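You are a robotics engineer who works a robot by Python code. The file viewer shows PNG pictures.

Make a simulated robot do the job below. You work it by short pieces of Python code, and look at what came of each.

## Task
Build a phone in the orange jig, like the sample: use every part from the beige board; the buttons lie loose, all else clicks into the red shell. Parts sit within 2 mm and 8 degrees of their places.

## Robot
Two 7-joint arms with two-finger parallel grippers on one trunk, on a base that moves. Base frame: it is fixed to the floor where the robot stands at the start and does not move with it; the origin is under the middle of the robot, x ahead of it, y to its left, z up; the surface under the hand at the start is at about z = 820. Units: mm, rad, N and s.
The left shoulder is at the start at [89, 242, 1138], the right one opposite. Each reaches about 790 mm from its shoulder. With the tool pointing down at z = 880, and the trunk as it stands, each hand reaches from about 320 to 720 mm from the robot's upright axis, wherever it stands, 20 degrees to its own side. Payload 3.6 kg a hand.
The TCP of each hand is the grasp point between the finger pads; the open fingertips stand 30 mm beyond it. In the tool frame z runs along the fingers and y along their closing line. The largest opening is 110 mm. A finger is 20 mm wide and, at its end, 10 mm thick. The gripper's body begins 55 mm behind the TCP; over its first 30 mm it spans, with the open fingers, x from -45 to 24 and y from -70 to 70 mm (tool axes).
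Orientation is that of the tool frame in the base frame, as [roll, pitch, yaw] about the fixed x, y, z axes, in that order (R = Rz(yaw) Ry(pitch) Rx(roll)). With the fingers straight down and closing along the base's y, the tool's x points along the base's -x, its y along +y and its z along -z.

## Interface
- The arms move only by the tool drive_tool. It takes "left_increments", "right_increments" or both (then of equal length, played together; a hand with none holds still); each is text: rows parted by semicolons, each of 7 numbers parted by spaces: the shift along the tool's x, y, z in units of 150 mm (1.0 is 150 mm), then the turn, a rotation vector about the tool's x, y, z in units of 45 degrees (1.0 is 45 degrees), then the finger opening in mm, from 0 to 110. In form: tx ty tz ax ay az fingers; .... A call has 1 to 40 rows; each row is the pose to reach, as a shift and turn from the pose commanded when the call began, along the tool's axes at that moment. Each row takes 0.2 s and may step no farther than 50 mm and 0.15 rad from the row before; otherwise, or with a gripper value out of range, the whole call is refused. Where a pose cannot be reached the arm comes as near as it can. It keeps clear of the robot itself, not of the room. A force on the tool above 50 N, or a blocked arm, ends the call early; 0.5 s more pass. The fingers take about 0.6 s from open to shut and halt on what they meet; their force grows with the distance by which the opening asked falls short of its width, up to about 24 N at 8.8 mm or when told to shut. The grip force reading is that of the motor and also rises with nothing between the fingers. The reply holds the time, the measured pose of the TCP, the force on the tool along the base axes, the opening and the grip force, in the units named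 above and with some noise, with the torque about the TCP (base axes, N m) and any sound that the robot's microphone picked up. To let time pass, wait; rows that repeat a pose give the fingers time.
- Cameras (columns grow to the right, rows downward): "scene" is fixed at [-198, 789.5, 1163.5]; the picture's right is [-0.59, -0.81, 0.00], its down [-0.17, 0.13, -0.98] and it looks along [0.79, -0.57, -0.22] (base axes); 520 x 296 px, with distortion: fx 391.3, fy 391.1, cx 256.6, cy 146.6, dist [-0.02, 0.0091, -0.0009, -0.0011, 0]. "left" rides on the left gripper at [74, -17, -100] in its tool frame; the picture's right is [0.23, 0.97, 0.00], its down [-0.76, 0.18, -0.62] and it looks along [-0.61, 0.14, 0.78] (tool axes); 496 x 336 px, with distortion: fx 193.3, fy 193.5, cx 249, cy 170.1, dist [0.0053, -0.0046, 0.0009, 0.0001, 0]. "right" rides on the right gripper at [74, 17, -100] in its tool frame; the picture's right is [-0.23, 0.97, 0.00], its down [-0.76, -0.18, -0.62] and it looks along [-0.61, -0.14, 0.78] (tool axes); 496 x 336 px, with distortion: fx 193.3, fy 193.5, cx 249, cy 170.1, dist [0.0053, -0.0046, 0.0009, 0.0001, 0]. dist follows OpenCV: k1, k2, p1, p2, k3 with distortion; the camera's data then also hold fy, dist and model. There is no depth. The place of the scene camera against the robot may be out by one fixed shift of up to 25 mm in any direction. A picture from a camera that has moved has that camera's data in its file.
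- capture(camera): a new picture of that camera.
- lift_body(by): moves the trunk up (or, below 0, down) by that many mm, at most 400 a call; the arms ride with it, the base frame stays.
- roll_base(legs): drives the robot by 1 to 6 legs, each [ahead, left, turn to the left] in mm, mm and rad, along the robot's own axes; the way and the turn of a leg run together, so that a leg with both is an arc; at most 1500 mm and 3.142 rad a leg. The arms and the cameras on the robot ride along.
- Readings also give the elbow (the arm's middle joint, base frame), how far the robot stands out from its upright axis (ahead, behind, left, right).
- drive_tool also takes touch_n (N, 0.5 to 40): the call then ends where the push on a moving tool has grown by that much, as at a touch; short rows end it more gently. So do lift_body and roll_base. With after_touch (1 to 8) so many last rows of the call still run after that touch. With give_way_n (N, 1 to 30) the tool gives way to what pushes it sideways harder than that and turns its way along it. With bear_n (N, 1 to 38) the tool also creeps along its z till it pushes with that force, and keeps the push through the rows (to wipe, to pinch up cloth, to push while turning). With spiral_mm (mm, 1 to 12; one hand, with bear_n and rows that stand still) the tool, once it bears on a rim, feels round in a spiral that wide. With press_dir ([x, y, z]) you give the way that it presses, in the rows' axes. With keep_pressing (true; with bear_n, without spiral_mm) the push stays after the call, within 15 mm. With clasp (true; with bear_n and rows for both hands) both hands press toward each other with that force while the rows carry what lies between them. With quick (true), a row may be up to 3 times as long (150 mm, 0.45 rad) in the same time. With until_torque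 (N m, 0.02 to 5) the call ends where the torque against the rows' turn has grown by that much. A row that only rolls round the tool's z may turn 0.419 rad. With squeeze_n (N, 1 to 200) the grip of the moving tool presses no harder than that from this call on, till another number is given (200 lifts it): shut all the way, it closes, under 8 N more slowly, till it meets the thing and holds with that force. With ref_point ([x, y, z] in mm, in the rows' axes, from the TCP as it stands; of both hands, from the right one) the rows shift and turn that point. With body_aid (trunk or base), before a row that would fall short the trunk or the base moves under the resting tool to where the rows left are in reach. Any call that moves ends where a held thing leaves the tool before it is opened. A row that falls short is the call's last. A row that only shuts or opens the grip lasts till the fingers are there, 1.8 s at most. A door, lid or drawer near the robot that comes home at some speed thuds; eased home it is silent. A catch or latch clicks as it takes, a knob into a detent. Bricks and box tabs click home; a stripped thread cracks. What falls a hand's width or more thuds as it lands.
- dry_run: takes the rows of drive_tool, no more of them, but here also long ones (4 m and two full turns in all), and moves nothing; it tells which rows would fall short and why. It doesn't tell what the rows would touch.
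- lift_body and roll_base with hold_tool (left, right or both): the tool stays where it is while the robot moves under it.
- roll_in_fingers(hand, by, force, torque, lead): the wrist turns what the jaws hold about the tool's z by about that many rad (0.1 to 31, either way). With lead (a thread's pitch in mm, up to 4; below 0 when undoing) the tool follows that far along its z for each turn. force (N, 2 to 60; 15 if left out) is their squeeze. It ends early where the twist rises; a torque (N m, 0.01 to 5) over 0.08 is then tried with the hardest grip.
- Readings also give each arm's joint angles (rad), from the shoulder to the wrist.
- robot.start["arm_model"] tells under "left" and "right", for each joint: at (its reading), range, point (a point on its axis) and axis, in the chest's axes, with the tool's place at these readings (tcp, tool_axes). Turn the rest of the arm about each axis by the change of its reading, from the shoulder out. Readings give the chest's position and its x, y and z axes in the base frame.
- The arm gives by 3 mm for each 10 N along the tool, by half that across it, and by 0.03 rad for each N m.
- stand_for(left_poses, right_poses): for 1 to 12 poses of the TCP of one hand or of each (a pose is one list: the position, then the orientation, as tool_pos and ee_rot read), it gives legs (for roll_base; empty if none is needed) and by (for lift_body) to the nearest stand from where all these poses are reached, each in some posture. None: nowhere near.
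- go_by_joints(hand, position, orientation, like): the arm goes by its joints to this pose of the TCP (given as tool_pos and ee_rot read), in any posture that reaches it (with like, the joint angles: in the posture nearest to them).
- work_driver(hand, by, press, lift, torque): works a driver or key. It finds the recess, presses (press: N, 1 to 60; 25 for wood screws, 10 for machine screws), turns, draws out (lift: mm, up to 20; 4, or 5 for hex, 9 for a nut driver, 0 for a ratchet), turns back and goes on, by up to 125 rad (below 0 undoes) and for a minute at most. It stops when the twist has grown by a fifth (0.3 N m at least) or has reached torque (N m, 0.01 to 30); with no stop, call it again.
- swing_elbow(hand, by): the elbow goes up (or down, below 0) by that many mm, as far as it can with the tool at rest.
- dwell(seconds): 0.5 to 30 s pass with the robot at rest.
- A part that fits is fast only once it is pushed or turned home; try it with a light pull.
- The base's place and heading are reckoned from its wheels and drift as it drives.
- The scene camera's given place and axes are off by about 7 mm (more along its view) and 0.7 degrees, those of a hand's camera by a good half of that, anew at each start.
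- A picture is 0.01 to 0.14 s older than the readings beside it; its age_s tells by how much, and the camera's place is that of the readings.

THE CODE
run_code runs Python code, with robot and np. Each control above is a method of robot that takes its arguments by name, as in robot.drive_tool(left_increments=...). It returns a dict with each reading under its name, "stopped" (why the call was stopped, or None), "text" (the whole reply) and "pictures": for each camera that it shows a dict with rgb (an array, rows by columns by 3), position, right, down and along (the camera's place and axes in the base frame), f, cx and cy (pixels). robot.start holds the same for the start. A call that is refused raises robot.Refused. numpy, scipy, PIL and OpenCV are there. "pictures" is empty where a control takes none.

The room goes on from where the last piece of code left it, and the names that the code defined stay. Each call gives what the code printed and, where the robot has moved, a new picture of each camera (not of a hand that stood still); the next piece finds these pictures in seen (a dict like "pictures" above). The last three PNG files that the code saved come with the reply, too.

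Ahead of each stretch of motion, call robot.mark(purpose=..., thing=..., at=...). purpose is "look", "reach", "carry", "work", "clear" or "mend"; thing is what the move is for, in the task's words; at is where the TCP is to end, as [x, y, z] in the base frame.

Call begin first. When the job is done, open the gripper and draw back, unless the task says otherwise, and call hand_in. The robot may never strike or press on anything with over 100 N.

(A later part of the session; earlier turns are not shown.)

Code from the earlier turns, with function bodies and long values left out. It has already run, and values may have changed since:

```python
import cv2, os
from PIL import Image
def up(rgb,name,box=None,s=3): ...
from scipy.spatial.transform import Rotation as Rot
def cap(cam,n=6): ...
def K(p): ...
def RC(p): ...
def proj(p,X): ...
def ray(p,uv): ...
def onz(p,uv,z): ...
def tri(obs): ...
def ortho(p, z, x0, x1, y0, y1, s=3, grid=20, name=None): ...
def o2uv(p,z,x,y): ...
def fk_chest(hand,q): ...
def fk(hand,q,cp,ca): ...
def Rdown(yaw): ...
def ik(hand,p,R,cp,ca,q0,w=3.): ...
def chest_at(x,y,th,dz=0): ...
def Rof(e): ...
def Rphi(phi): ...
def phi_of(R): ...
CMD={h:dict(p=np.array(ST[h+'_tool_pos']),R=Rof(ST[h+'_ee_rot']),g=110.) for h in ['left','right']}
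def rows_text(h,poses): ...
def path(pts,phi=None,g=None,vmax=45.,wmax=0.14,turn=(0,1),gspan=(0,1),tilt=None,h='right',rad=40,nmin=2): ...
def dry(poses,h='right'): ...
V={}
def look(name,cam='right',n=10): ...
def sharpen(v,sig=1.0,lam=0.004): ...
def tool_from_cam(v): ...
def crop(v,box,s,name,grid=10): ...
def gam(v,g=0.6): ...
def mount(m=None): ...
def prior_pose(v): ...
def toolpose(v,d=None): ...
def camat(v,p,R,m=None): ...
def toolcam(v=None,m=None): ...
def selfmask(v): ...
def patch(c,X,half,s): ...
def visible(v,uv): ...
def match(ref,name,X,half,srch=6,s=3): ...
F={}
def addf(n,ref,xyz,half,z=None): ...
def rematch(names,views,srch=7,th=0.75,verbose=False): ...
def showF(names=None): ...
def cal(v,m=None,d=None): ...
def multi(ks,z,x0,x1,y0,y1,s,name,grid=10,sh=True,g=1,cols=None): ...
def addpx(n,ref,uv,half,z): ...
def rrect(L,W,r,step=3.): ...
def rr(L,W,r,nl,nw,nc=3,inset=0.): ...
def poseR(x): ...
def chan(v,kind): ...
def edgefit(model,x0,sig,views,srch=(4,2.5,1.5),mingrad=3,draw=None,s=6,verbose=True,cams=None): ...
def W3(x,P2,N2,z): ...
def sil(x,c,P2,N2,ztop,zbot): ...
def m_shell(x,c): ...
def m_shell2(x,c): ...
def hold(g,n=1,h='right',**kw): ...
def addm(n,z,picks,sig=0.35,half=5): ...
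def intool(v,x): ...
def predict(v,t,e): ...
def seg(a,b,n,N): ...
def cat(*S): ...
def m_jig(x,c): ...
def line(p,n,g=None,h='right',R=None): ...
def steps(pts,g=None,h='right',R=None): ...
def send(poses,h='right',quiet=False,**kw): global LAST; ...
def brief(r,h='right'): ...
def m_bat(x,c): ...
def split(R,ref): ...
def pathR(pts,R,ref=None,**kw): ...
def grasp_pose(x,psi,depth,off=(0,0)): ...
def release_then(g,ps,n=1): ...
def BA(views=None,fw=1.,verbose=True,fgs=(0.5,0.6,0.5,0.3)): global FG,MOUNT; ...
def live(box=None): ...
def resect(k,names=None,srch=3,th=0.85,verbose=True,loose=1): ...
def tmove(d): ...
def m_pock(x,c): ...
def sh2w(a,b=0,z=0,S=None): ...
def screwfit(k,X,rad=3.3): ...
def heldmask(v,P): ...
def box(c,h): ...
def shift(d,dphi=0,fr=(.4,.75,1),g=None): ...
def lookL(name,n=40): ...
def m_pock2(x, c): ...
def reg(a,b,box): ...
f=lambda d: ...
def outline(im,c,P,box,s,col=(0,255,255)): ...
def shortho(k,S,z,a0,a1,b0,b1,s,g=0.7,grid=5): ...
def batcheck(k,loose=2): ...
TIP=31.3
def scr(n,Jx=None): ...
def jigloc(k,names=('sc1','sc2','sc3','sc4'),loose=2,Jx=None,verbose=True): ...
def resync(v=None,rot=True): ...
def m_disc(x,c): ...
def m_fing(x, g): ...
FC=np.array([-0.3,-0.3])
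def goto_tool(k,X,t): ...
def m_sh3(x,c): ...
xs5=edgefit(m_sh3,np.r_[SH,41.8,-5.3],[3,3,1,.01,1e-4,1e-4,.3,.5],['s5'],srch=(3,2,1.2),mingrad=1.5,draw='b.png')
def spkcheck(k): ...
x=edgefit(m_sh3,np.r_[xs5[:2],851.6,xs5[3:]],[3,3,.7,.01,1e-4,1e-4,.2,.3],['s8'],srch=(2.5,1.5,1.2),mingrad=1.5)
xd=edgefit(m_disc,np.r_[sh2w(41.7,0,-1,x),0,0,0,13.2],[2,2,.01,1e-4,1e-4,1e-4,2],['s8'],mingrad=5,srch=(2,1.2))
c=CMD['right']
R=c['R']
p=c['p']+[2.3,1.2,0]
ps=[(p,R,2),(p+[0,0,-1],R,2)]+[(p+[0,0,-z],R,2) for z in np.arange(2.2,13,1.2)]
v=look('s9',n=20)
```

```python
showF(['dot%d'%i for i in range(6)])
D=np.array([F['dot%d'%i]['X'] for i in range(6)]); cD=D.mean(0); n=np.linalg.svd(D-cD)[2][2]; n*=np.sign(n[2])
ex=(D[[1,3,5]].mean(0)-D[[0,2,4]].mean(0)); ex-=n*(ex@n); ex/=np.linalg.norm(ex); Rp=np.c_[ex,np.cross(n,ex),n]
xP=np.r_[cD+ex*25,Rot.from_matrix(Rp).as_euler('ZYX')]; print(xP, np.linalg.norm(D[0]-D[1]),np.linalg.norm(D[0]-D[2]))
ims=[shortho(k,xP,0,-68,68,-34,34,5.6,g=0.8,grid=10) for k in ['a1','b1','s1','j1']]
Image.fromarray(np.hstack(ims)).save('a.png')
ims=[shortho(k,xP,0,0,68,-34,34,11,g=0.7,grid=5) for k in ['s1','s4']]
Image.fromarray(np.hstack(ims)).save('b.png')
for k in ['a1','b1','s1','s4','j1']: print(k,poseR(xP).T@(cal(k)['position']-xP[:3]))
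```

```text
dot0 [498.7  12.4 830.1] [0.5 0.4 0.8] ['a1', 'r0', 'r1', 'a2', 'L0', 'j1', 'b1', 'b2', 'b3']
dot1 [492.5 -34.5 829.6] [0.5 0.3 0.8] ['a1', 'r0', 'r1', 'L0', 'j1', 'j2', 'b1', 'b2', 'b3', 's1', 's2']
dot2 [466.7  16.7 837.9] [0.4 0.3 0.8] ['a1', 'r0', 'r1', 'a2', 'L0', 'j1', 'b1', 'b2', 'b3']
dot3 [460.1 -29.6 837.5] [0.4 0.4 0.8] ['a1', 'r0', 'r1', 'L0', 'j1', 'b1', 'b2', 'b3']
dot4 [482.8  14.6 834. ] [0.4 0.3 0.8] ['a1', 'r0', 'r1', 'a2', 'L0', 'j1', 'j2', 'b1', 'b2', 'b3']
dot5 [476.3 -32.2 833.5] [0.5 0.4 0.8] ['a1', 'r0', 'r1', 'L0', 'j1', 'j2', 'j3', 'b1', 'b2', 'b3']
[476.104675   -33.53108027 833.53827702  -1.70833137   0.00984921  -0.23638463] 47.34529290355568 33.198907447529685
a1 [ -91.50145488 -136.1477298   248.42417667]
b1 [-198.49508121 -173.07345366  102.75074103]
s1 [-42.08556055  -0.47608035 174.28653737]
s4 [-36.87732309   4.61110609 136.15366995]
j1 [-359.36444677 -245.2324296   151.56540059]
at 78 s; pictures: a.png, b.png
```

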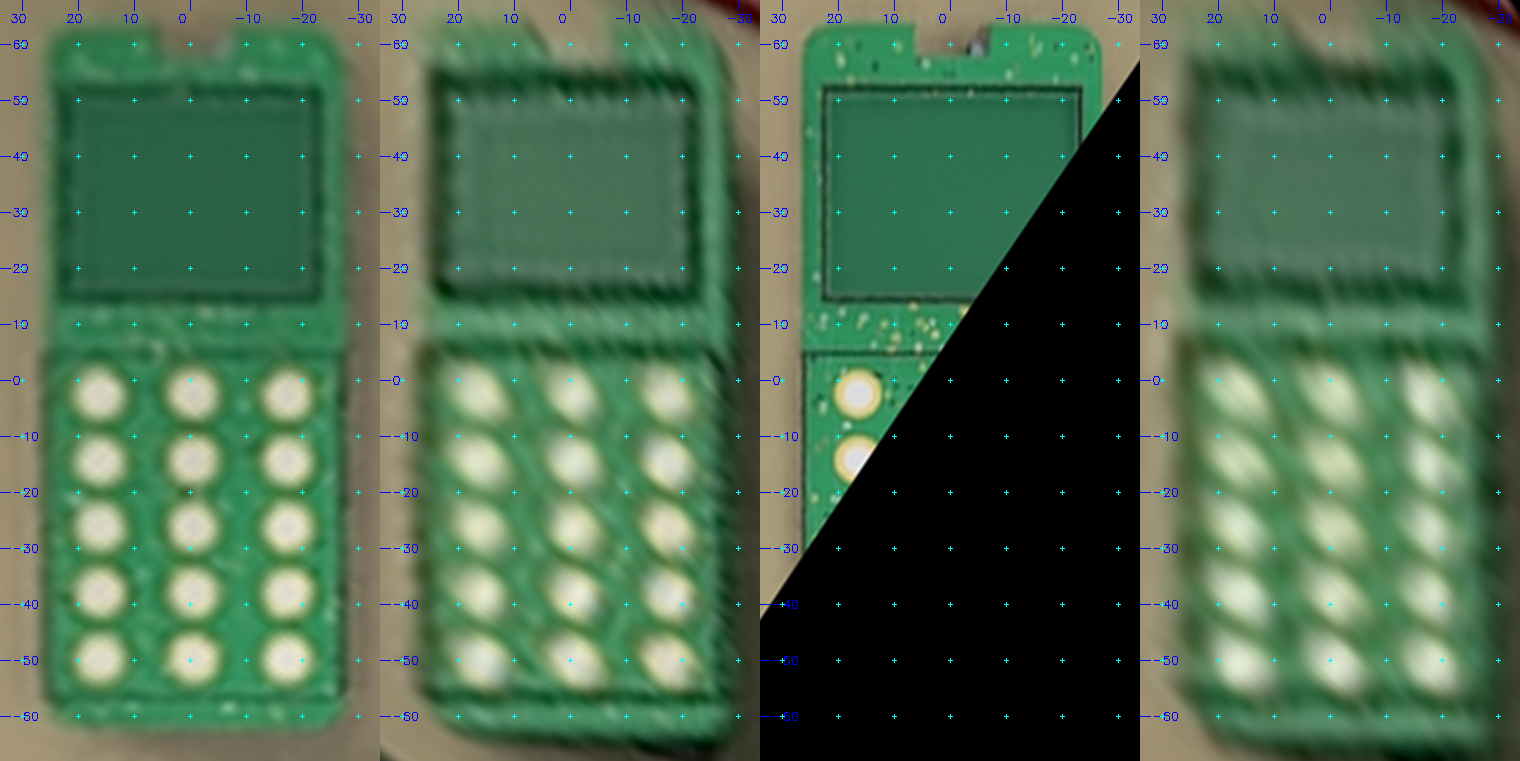

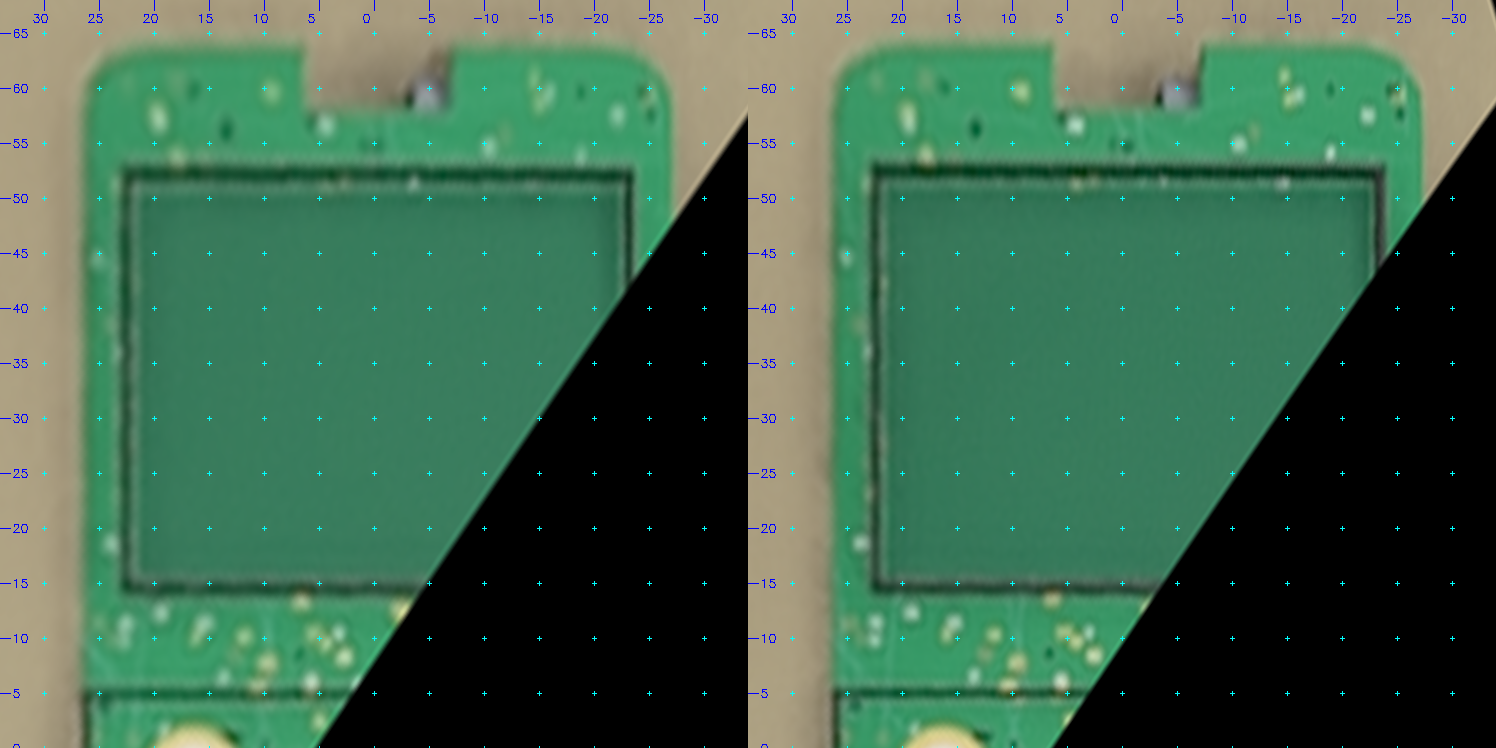

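```python
def circ(cx,cy,r,n=8):
    a=np.arange(n)*2*np.pi/n; N=np.c_[np.cos(a),np.sin(a)]; return N*r+[cx,cy],N
def m_pcb(x,c,parts='odwm'):
    L,W,r,dx,px,py,rd,dc,dL,dW,hz,m0,m1=x[6:19]; out=[]
    if 'o' in parts:
        P2,N2=rr(L,W,r,26,10,2); k=~((P2[:,0]>0)&(np.abs(P2[:,1])<9)); out.append((*sil(x,c,P2[k],N2[k],0,-1.5),'green',-1))
    if 'd' in parts: out.append((*W3(x,*cat(*[circ(dx+i*px,j*py,rd,6) for i in range(-2,3) for j in(-1,0,1)]),0),'r',-1))
    if 'w' in parts:
        P2,N2=rr(dL,dW,2,8,10,0); out.append((*W3(x,P2+[dc,0],N2,hz),'g','v'))
    if 'm' in parts: out.append((*W3(x,*cat(seg((m0,-23),(m0,23),10,(1,0)),seg((m1,-23),(m1,23),10,(-1,0))),hz),'g','v'))
    return out
x0=np.r_[xP[:3]+poseR(xP)@[.7,-.4,0],xP[3:],126,53.6,6.5,-27,11.85,16.6,4.3,32.8,37.8,45.8,.7,4.5,-57.2]
sg=[2,2,2,.03,.03,.03,2,1,2,1,.3,.3,1,1,1,1,1,1,1]
xPc=edgefit(m_pcb,x0,sg,['a1','s1','s4','b1','a2','b3'],srch=(1.5,1.2),mingrad=3)
PCB=xPc[6:].copy(); xw=(PCB[11]+PCB[7]-PCB[8]/2)/2; print(xw)
Rp=poseR(xPc); Rg=Rp@Rphi(-np.pi/2); pg=xPc[:3]+Rp@[xw,0,0]-Rg@np.r_[FC,TIP]; pre=pg-Rg[:,2]*35; print(pg,pre,split(Rg,-3.2))
resync(V['s9'],rot=False); p0=CMD['right']['p']
robot.mark(purpose="reach",thing="circuit board",at=pre.round().tolist())
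ps=pathR([(p0[0],p0[1],935),(440,200,945),(pre[0],pre[1]+15,935),pre],Rg,ref=-3.2,g=20,turn=(.06,.92),gspan=(.1,.5),rad=40,wmax=.147)
print(len(ps),dry(ps)); r=send(ps); v=look('p1',n=30); resect('p1',live((-300,300)),loose=2,srch=4)
up(sharpen(v,0.8,0.01)['rgb'],'a.png',(0,0,496,230),3.1)
```

```text
x [475.567, -34.454, 833.724, -1.706, 0.004, -0.236, 125.132, 53.197, 6.578, -27.041, 11.84, 16.803, 4.086, 32.072, 37.415, 45.468, 0.35, 3.655, -57.41] 
   sd [0.023, 0.053, 0.037, 0.001, 0.001, 0.001, 0.12, 0.068, 0.261, 0.064, 0.026, 0.04, 0.025, 0.07, 0.078, 0.078, 0.056, 0.093, 0.115] n 890 rms 0.76
8.509963457230032
[481.91726807 -44.32438589 864.05001802] [490.02472499 -45.55614512 898.07577167] (np.float64(-3.27659349019162), array([0.03552334, 0.23381514, 0.        ]))
26 right hand would fall short: row 24, 25, 26 (row 24: joint 3, 7 at its end (1 is at the shoulder); short by 8.0 mm and 2.635 rad; another posture of the arm reaches the last pose; with body_aid the robot looks for a place from which the rows are in reach)
t=83.4 pos [489.5, -47.3, 898.6] cmd [490.  -45.6 898.1] phi 172.2 zaxis [-0.2349  0.0298] F [0.1, -0.4, 0.4] M [0.01, -0.01, -0.02] open 20.4 grip 0.0 q [1.69, 1.12, -1.66, 1.76, -2.07, 1.93, 0.25]
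resect p1 6 [ 0.39 -0.73 -0.31] [0.0012 0.     0.0007] rms 0.21 tool [490.26 -48.33 898.28]
at 83 s; pictures: scene, right, a.png
```

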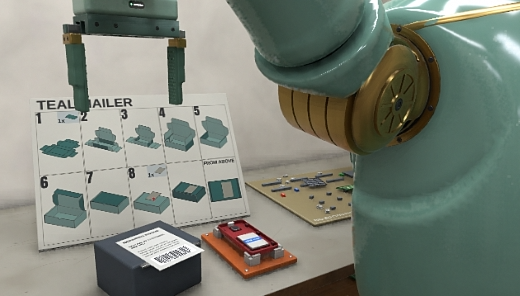

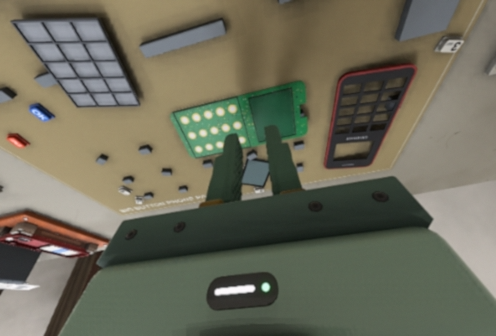

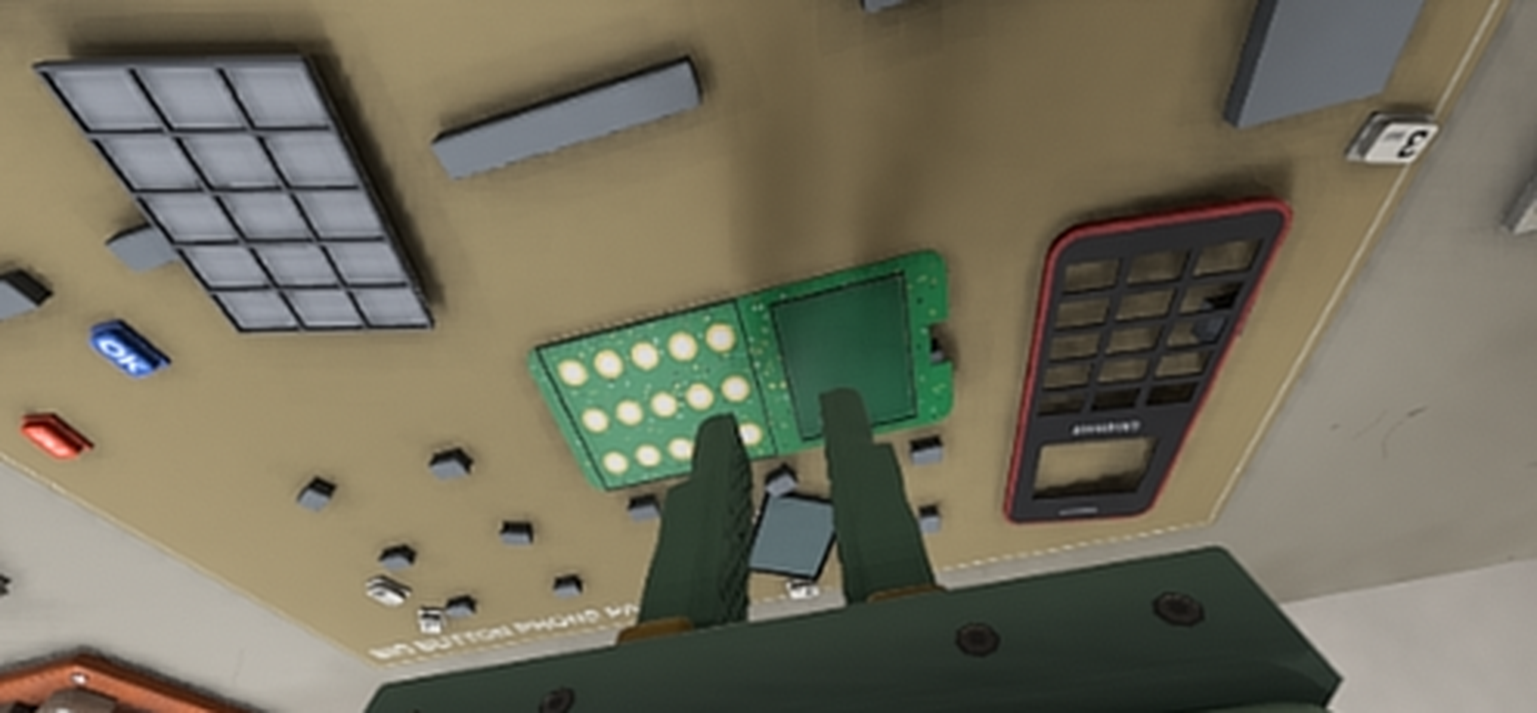

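```python
def rows_text(h,poses):
    c=CMD[h]; out=[]; prev=np.zeros(3)
    for p,R,g in poses:
        t=c['R'].T@(np.array(p)-c['p'])/150; a=Rot.from_matrix(c['R'].T@R).as_rotvec(); n=np.linalg.norm(a)
        if n>1e-6:
            b=a-a/n*2*np.pi
            if np.linalg.norm(b-prev)<np.linalg.norm(a-prev): a=b
        prev=a; out.append(' '.join('%.6f'%v for v in np.r_[t,a/(np.pi/4)])+' %.2f'%g)
    return '; '.join(out)
def fly(ps,**kw):
    t=dry(ps)
    if 'every row is in reach' not in t: raise RuntimeError(t)
    return send(ps,**kw)
print([n for n in F if 'p1' in F[n]['obs']])
BA(verbose=['p1','s1','b1'])
xPc=edgefit(m_pcb,xPc,sg,['p1','a1','s1','s4','b1'],srch=(1.5,1.2),mingrad=3); PCB=xPc[6:].copy()
x=edgefit(m_pcb,xPc,np.r_[2,2,2,.03,.03,.03,[1e-3]*13],['p1'],srch=(1.5,1.2),mingrad=3,draw='a.png')
print(intool(V['p1'],x),intool(V['p1'],xPc))
Image.fromarray(shortho('p1',x,0,-68,68,-34,34,10,g=0.7,grid=5).transpose(1,0,2)[::-1].copy()).save('b.png')
```

```text
['dot0', 'dot1', 'dot2', 'dot4', 't1', 'k3']
mount [ 4.16 -2.59 -7.2 ] [-0.0026 -0.0047  0.0029] sd [0.3293 0.2135 0.689  0.001  0.0015 0.0008] FG [ 9.34 30.    0.49  0.04] rms 0.53
   p1 6 [ 0.06 -0.55 -0.23] [0.0002 0.0001 0.0003] rms px 0.15
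   s1 14 [ 0.23 -0.41  0.17] [-0.0009  0.0001 -0.0008] rms px 0.19
   b1 12 [-0.71 -0.44 -0.23] [0.0005 0.0005 0.001 ] rms px 0.23
x [475.46, -34.174, 834.138, -1.705, 0.003, -0.232, 125.153, 52.954, 6.168, -26.836, 11.799, 16.822, 3.99, 32.091, 37.373, 45.485, 0.369, 3.779, -57.348] 
   sd [0.023, 0.048, 0.038, 0.001, 0.001, 0.002, 0.102, 0.067, 0.236, 0.059, 0.024, 0.04, 0.024, 0.061, 0.07, 0.091, 0.068, 0.077, 0.093] n 753 rms 0.79
x [475.208, -34.052, 834.058, -1.707, 0.001, -0.228, 125.153, 52.954, 6.168, -26.836, 11.799, 16.822, 3.99, 32.091, 37.373, 45.485, 0.369, 3.779, -57.348] 
   sd [0.092, 0.049, 0.131, 0.002, 0.003, 0.004, 0.001, 0.001, 0.001, 0.001, 0.001, 0.001, 0.001, 0.001, 0.001, 0.001, 0.001, 0.001, 0.001] n 177 rms 0.6
(array([ -0.83397245, -12.08114833,  66.36104648]), array([1.57087895, 0.00289373, 0.01070064])) (array([ -0.59473519, -11.99450533,  66.22106665]), array([1.57300919, 0.00382504, 0.00701876]))
at 83 s; pictures: a.png, b.png
```

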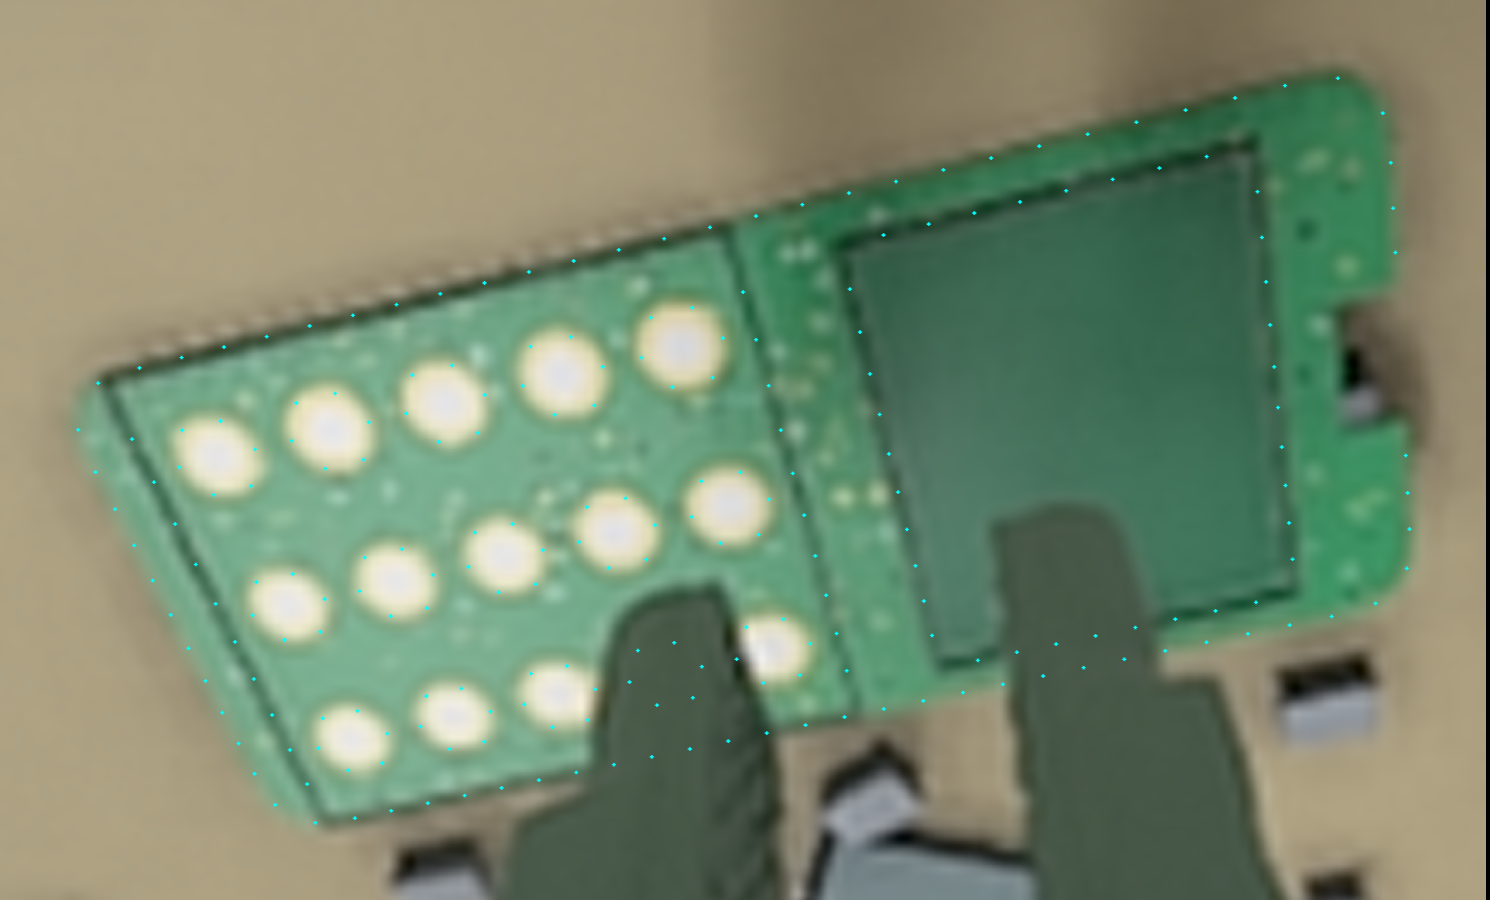

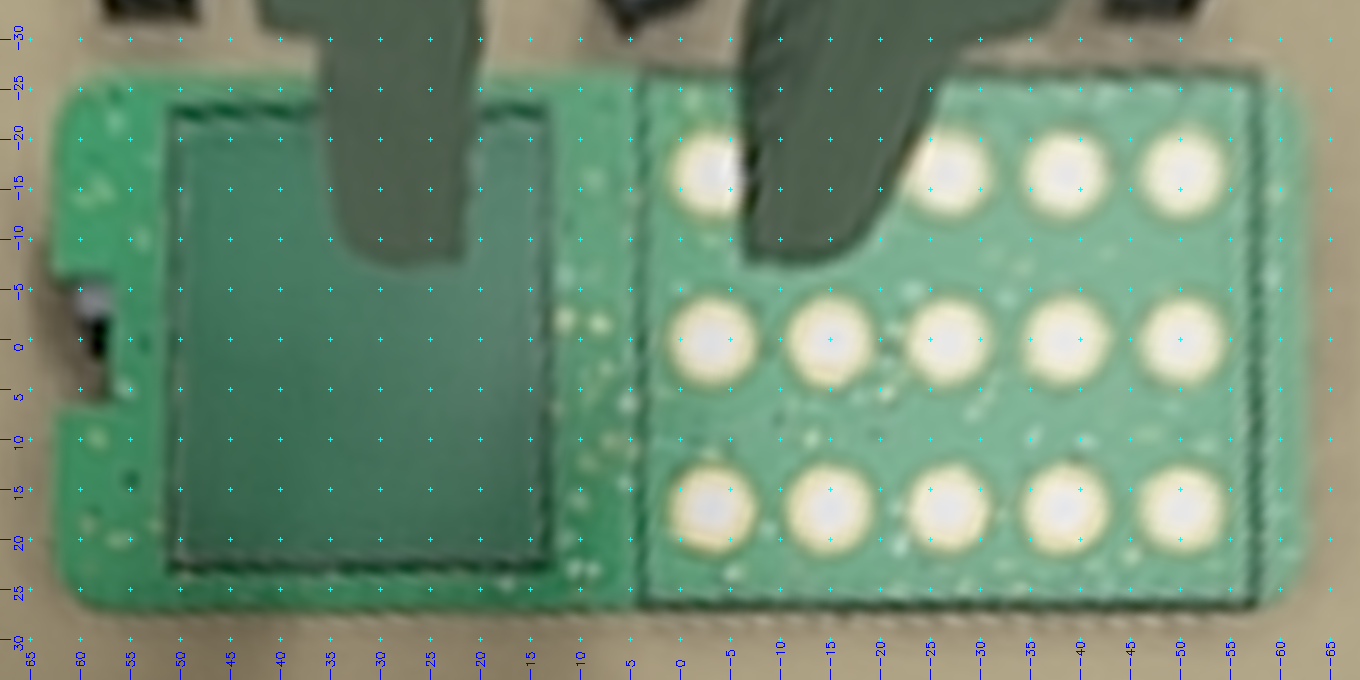

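```python
resync(V['p1'],rot=False); xw=8.6
Xw=xPc[:3]+poseR(xPc)@[xw,0,0]; d=goto_tool('p1',Xw,[*FC,TIP]); print(d)
c=CMD['right']; R=c['R']; p=c['p']+d; z=R[:,2]
robot.mark(purpose="reach",thing="circuit board",at=p.round().tolist())
r=send([(c['p']+d*.35,R,17),(p-z*12,R,17),(p-z*6,R,17),(p-z*3.5,R,17)])
r=send([(p+z*t,R,17) for t in np.arange(-2.7,4,0.7)],touch_n=2); v=look('p2',n=30); resect('p2',live((-300,300)),loose=2,srch=3)
x=edgefit(m_pcb,xPc,np.r_[2,2,2,.03,.03,.1,[1e-3]*13],['p2'],srch=(2.5,1.5,1.2),mingrad=3,draw='a.png'); print(intool(v,x))
```

```text
[ -8.03982345   4.16637272 -33.9033114 ]
t=84.6 pos [483.9, -41.9, 870.1] cmd [482.7 -44.1 867.9] phi 172.2 zaxis [-0.2349  0.0298] F [0.3, -0.8, -0.1] M [0.0, 0.03, -0.02] open 17.3 grip 0.1 q [1.62, 1.12, -1.66, 1.77, -2.07, 1.85, 0.3]
t=87.1 pos [479.0, -42.2, 865.6] cmd [482.  -44.  864.8] phi 172.2 zaxis [-0.2349  0.0298] F [-1.4, 0.0, 1.1] M [0.01, 0.01, 0.03] open 17.2 grip 0.0 q [1.6, 1.12, -1.66, 1.78, -2.08, 1.83, 0.31]
    ["stopped in row 10 (right hand): the force on the tool changed by as much as was asked; the commanded pose now lies on the row's line, as far along as the tool got"]
resect p2 3 [ 0.94 -0.73 -0.62] [-0.0007 -0.0001 -0.0004] rms 0.06 tool [480.54 -42.61 864.62]
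x [475.146, -33.977, 834.308, -1.709, -0.001, -0.229, 125.153, 52.954, 6.168, -26.836, 11.799, 16.822, 3.99, 32.091, 37.373, 45.485, 0.369, 3.779, -57.348] 
   sd [0.071, 0.045, 0.084, 0.002, 0.002, 0.003, 0.001, 0.001, 0.001, 0.001, 0.001, 0.001, 0.001, 0.001, 0.001, 0.001, 0.001, 0.001, 0.001] n 148 rms 0.67
(array([ 0.82235168, -7.90038191, 30.97916527]), array([1.56922458, 0.00217449, 0.00917054]))
at 87 s; pictures: scene, right, a.png
```

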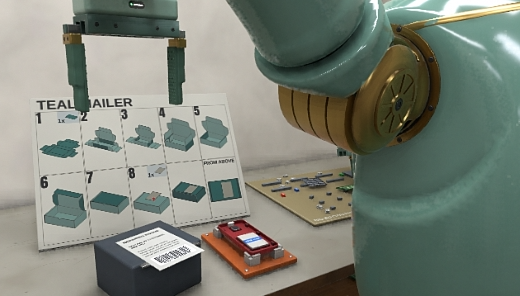

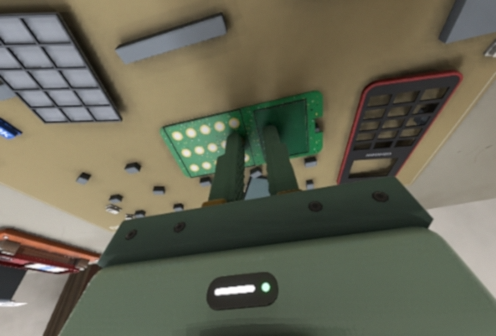

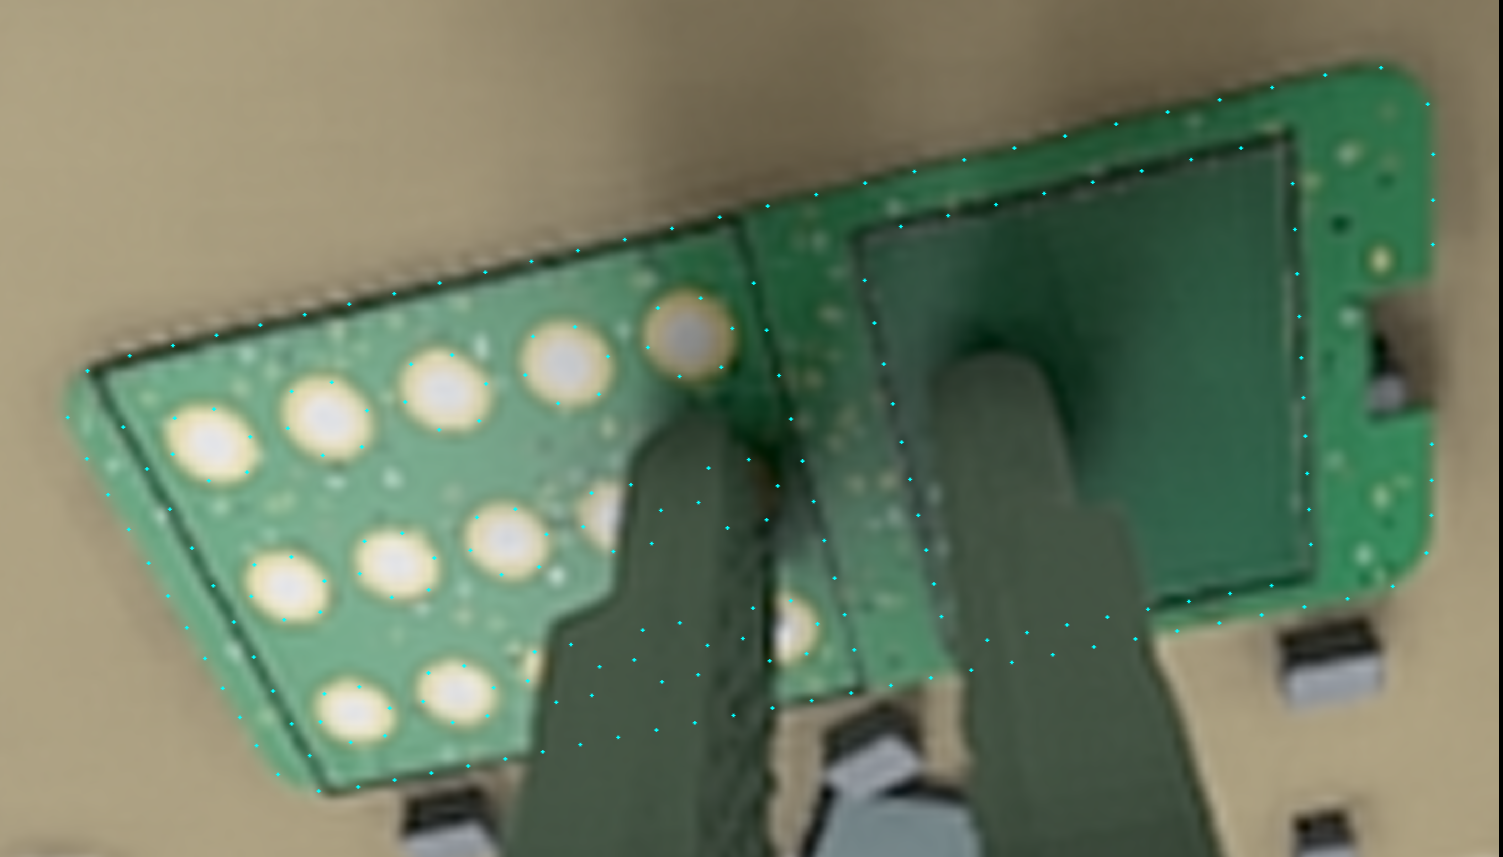

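```python
TIP=31.1
c=CMD['right']; R=c['R']; p=c['p']+R[:,2]*0.3
r=send([(p,R,6.5),(p,R,6.5),(p,R,6.5)]); v=look('p3',n=30); resect('p3',live((-300,300)),loose=2,srch=3)
x3=edgefit(m_pcb,x,np.r_[2,2,2,.03,.03,.1,[1e-3]*13],['p3'],srch=(2.5,1.5,1.2),mingrad=3,draw='a.png'); print(intool(v,x3))
```

```text
t=88.0 pos [479.0, -42.7, 865.6] cmd [481.9 -44.  864.5] phi 172.2 zaxis [-0.2346  0.0317] F [0.6, 1.1, 1.2] M [0.07, -0.02, -0.03] open 9.7 grip 8.3 q [1.6, 1.12, -1.66, 1.78, -2.08, 1.83, 0.31]
    ['right_mean force: [0.68, 0.52, 1.52]']
resect p3 3 [ 0.62 -0.89 -0.55] [-0.0006 -0.0002 -0.    ] rms 0.08 tool [480.35 -43.66 864.72]
x [475.017, -33.983, 834.378, -1.712, 0.0, -0.228, 125.153, 52.954, 6.168, -26.836, 11.799, 16.822, 3.99, 32.091, 37.373, 45.485, 0.369, 3.779, -57.348] 
   sd [0.071, 0.05, 0.085, 0.002, 0.002, 0.003, 0.001, 0.001, 0.001, 0.001, 0.001, 0.001, 0.001, 0.001, 0.001, 0.001, 0.001, 0.001, 0.001] n 150 rms 0.69
(array([ 0.76069931, -8.88561661, 31.03844886]), array([1.56707073, 0.00187464, 0.01032342]))
at 88 s; pictures: scene, right, a.png
```

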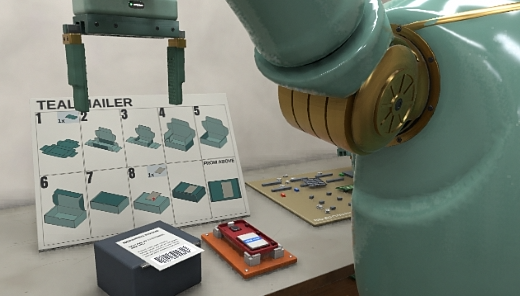

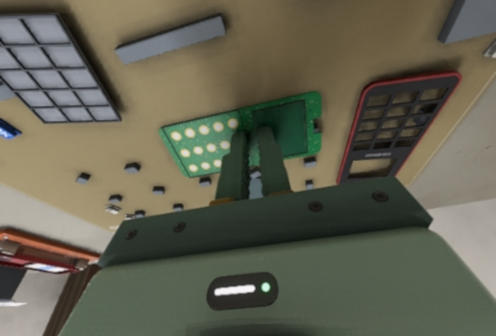

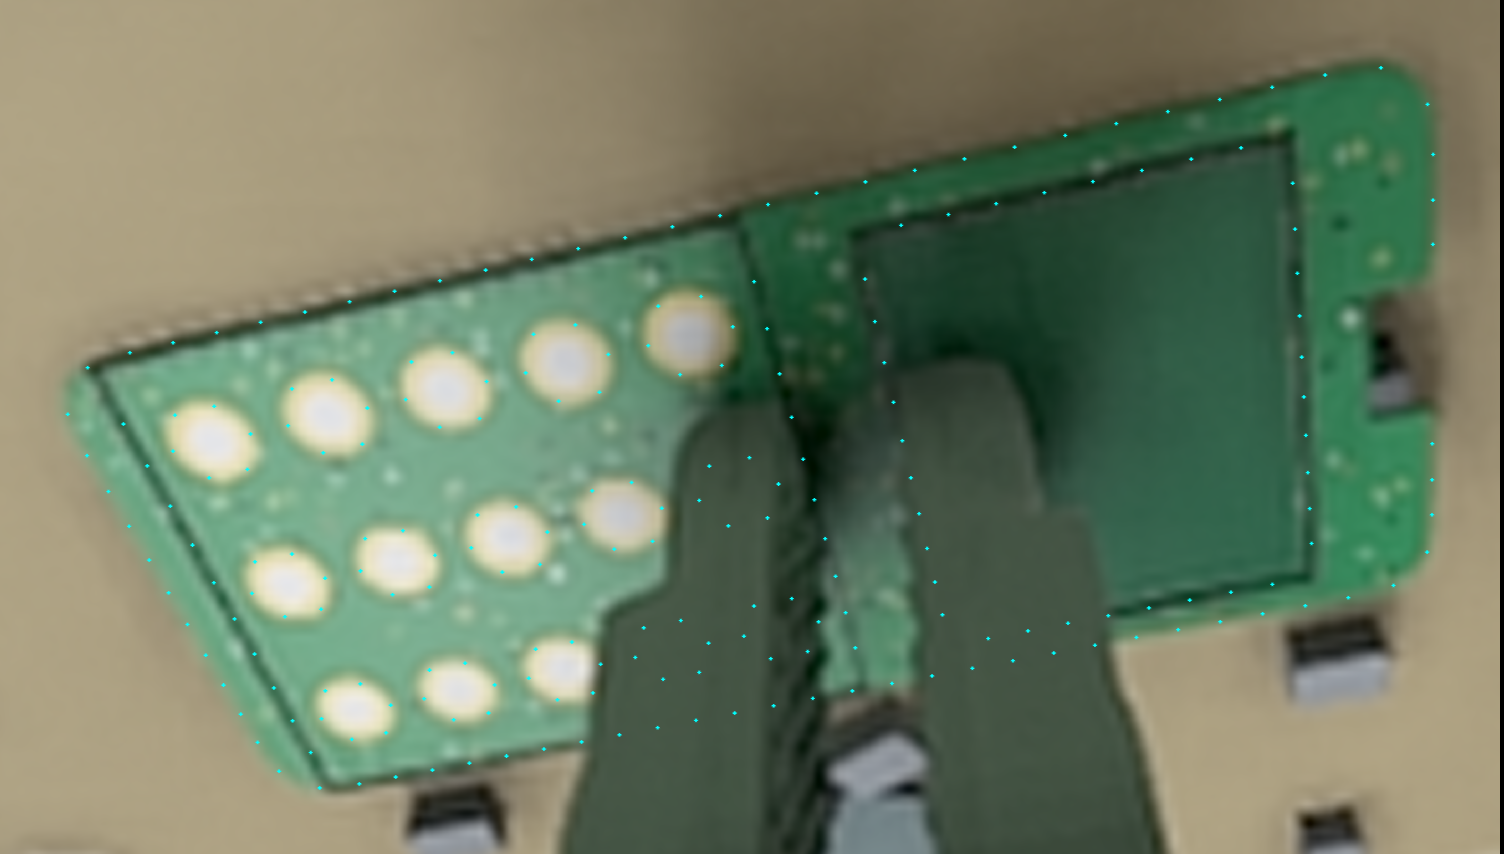

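```python
robot.mark(purpose="carry",thing="circuit board",at=[373.7,411.5,895])
c=CMD['right']; R=c['R']; p=c['p'].copy()
r=send(steps([p-R[:,2]*2.5,p-R[:,2]*7])); v=look('p4',n=20); prior_pose(v)
tP,eP=intool(V['p3'],x3)
x4=edgefit(m_pcb,np.r_[predict(v,tP,eP),PCB],np.r_[2,2,2,.03,.03,.1,[1e-3]*13],['p4'],srch=(2.5,1.5,1.2),mingrad=3); print(intool(v,x4))
```

```text
t=88.7 pos [481.1, -43.6, 872.2] cmd [483.5 -44.2 871.3] phi 172.2 zaxis [-0.2349  0.0298] F [0.2, -0.5, -0.3] M [-0.01, 0.0, 0.0] open 9.7 grip 8.7 q [1.62, 1.12, -1.65, 1.78, -2.08, 1.85, 0.3]
x [475.975, -34.516, 841.527, -1.703, -0.01, -0.234, 125.153, 52.954, 6.168, -26.836, 11.799, 16.822, 3.99, 32.091, 37.373, 45.485, 0.369, 3.779, -57.348] 
   sd [0.073, 0.05, 0.088, 0.002, 0.002, 0.003, 0.001, 0.001, 0.001, 0.001, 0.001, 0.001, 0.001, 0.001, 0.001, 0.001, 0.001, 0.001, 0.001] n 141 rms 0.62
(array([ 0.82655303, -8.84719699, 31.18720579]), array([ 1.57179316, -0.00810181,  0.00516988]))
at 89 s; pictures: scene, right
```

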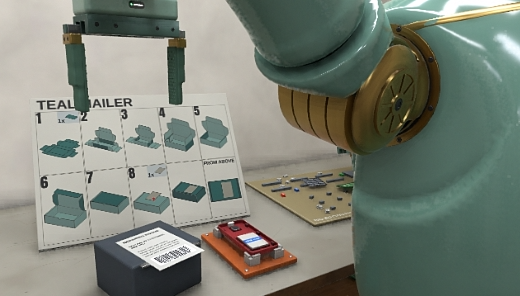

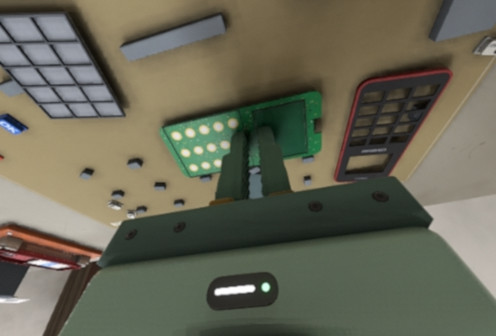

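```python
tP,eP=intool(V['p4'],x4); resync(V['p4'],rot=False)
SH=np.array([365.0,411.9,851.7,-0.067,0,0]); Rt=Rphi(SH[3]-np.pi/2); tgt=sh2w(0,0,14)-Rt@tP; print(tgt)
p0=CMD['right']['p']
ps=path([(p0[0]+3,p0[1],908),(400,250,912),(tgt[0],tgt[1],908),tgt],phi=SH[3]-np.pi/2,turn=(.06,.8),rad=30,vmax=32,wmax=.11)
r=fly(ps); v=look('p5',n=30); jigloc('p5',['sc1','sc3'])
x5=edgefit(m_pcb,np.r_[predict(v,tP,eP),PCB],np.r_[2,2,2,.03,.05,.05,[1e-3]*13],['p5'],srch=(2.5,1.5,1.2),mingrad=3); print(intool(v,x5))
crop(gam(sharpen(v,0.8,0.006),0.7),(140,30,390,200),6,'a.png',grid=10)
```

```text
[373.77200925 410.48298266 896.88720579]
t=93.6 pos [374.8, 412.4, 894.0] cmd [373.8 410.5 896.9] phi -94.0 zaxis [-0.004  -0.0057] F [0.0, -0.4, -0.2] M [0.03, -0.02, -0.01] open 9.7 grip 8.3 q [1.71, -0.14, -1.7, 1.55, -2.15, 1.75, -0.24]
jigloc ['sc1', 'sc3'] [ 2.24 -0.13  0.47] [ 0.0001 -0.0009 -0.003 ] res 0.04 tool [377.18 412.11 894.24]
x [368.374, 413.478, 862.607, -0.07, -0.026, -0.006, 125.153, 52.954, 6.168, -26.836, 11.799, 16.822, 3.99, 32.091, 37.373, 45.485, 0.369, 3.779, -57.348] 
   sd [0.049, 0.063, 0.103, 0.001, 0.002, 0.003, 0.001, 0.001, 0.001, 0.001, 0.001, 0.001, 0.001, 0.001, 0.001, 0.001, 0.001, 0.001, 0.001] n 140 rms 0.75
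(array([ 0.92739295, -8.80999391, 31.64421262]), array([ 1.57287121, -0.02826269,  0.00032017]))
at 94 s; pictures: scene, right, a.png
```

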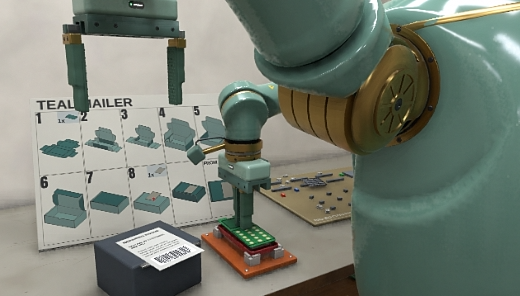

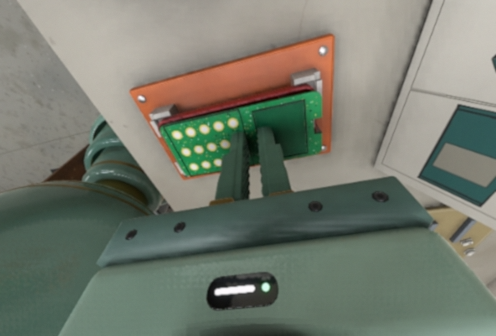

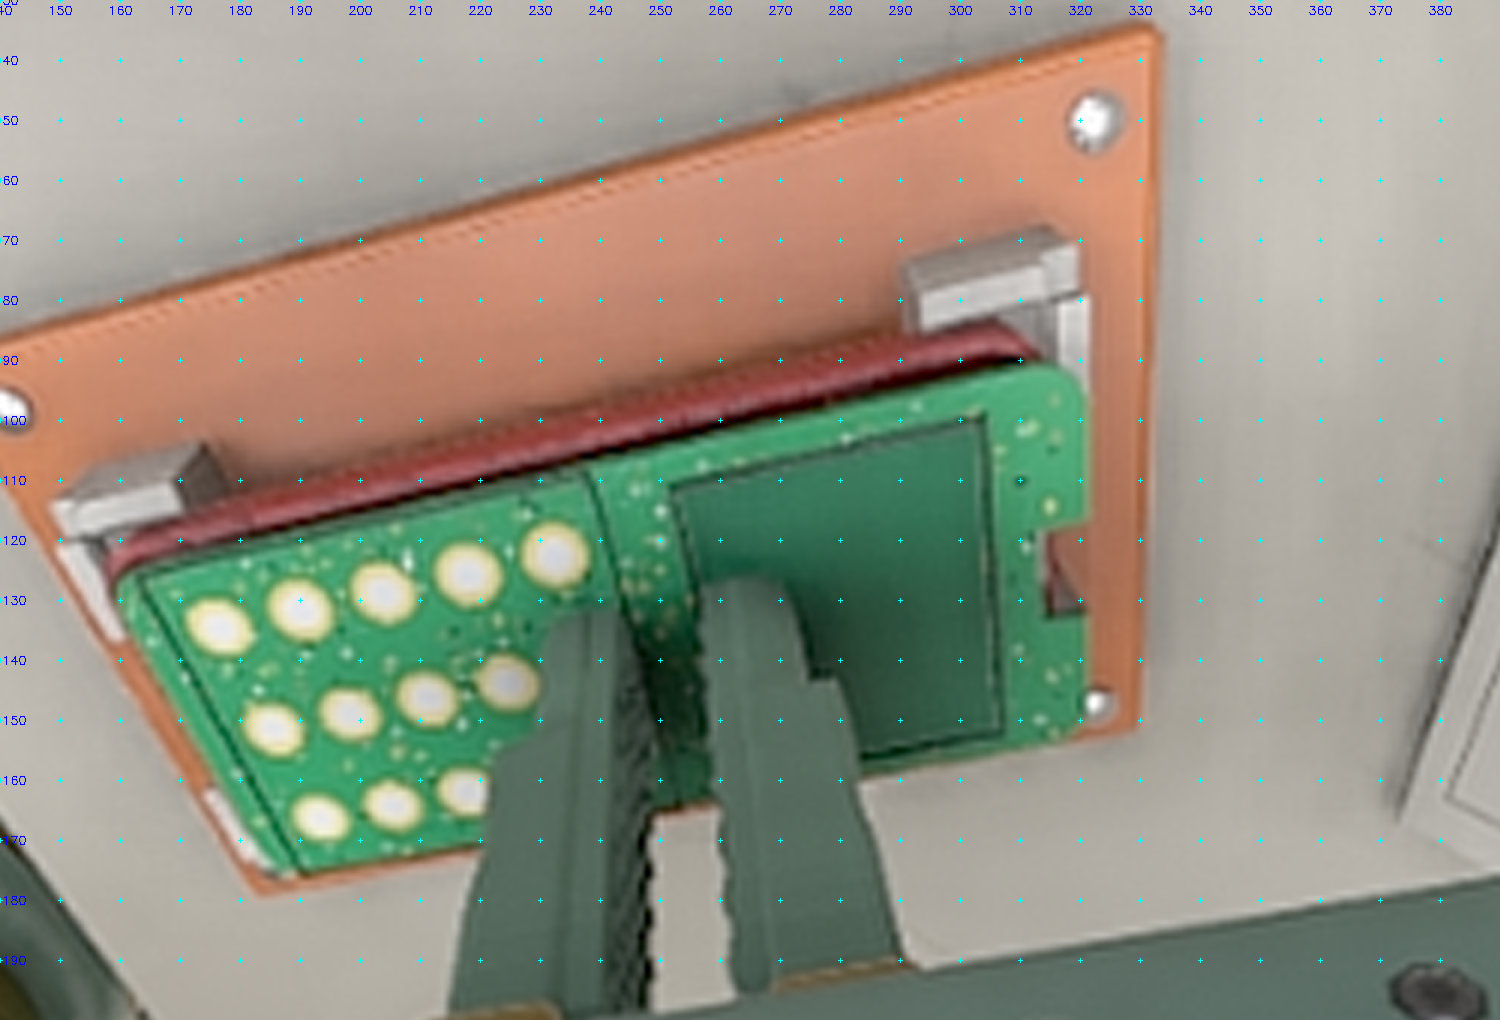

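```python
jigloc('b19',['sc1','sc3'],verbose=False)
S19=np.r_[365.15,412.06,851.7,-0.069,0,0]
A=shortho('b19',S19,0,-70,70,12,40,10,grid=0); B=shortho('p5',S19,0,-70,70,12,40,10,grid=0)
def regi(A,B,r0,r1,c0,c1):
    M=np.eye(2,3,dtype=np.float32); a=cv2.cvtColor(A,cv2.COLOR_RGB2GRAY).astype(np.float32); b=cv2.cvtColor(B,cv2.COLOR_RGB2GRAY).astype(np.float32)
    m=cv2.matchTemplate(b[max(r0-20,0):r1+20,c0-20:c1+20],a[r0:r1,c0:c1],cv2.TM_CCOEFF_NORMED); _,sc,_,(j,i)=cv2.minMaxLoc(m); return round(sc,2),-(i-min(20,r0))/10,-(j-20)/10
Image.fromarray(np.vstack([A.transpose(1,0,2),B.transpose(1,0,2)])).save('a.png')
for rr_ in [(300,500),(600,800),(900,1100)]: print(rr_,regi(A,B,*rr_,60,130))
print('far corner',regi(A,B,45,130,110,140))
```

```text
(300, 500) (0.76, 0.6, 0.2)
(600, 800) (0.66, 2.0, 0.0)
(900, 1100) (0.79, -0.4, 0.1)
far corner (0.85, 1.3, 0.0)
at 94 s; pictures: a.png
```

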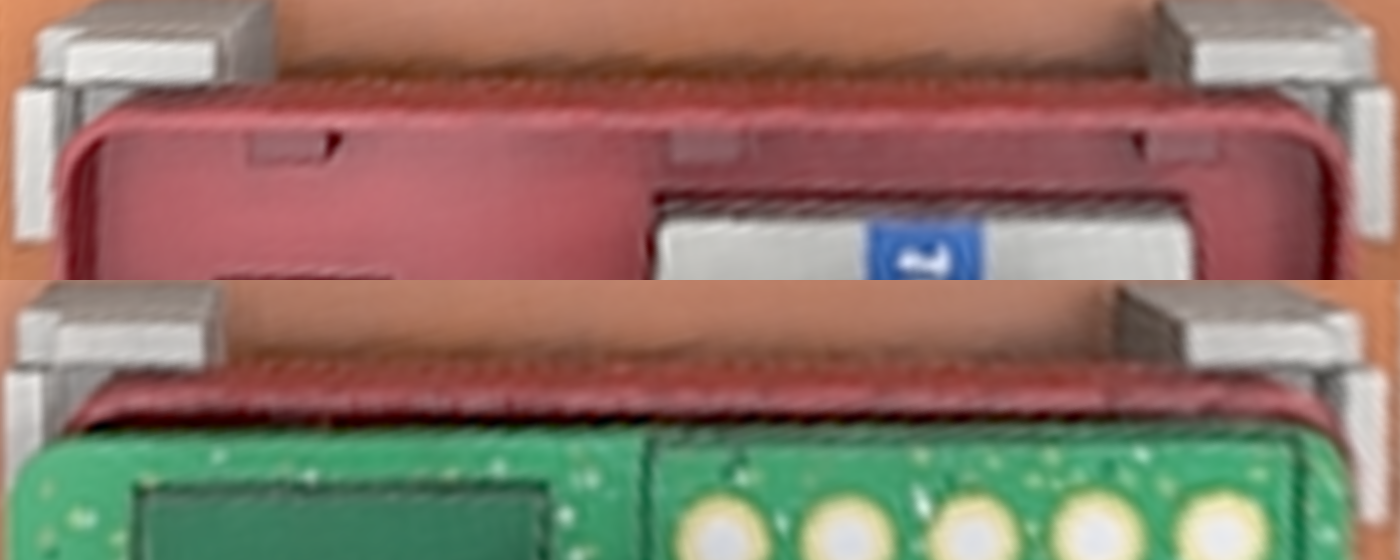

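```python
tP,eP=intool(V['p5'],x5); SH=np.array([365.0,411.9,851.7,-0.069,0,0])
def pcbcheck(k):
    global tP,eP
    v=look(k,n=20); jigloc(k,['sc1','sc3'])
    x=edgefit(lambda x,c:m_pcb(x,c,'dwm'),np.r_[predict(v,tP,eP),PCB],np.r_[2,2,2,.03,.05,.05,[1e-3]*13],[k],srch=(2.5,1.5,1.2),mingrad=3,verbose=False); tP,eP=intool(v,x)
    e=poseR(SH).T@(x[:3]-SH[:3]); print('pcb in shell',e.round(2),'yaw',round(x[3]-SH[3],4),'pitch,roll',x[4:6].round(4),'in tool',tP.round(2),eP.round(3))
    Image.fromarray(shortho(k,SH,0.5,-72,72,-40,40,10,grid=0).transpose(1,0,2).copy()).save('a.png'); return x
r=send(shift([-3.3,-1.55,-6.0],fr=(.7,1))); x=pcbcheck('p6')
```

```text
t=94.4 pos [372.4, 411.1, 887.1] cmd [370.5 408.9 890.9] phi -94.0 zaxis [-0.002  -0.0059] F [0.3, 1.0, 0.4] M [0.04, 0.03, -0.03] open 9.7 grip 8.2 q [1.7, -0.14, -1.71, 1.56, -2.16, 1.74, -0.23]
jigloc ['sc1', 'sc3'] [1.9  0.34 1.13] [ 0.0004 -0.0007 -0.0031] res 0.06 tool [374.43 410.87 887.93]
pcb in shell [0.57 0.14 4.43] yaw -0.0045 pitch,roll [-0.0251 -0.0022] in tool [ 0.67 -8.87 31.8 ] [ 1.57  -0.026  0.004]
at 94 s; pictures: scene, right, a.png
```

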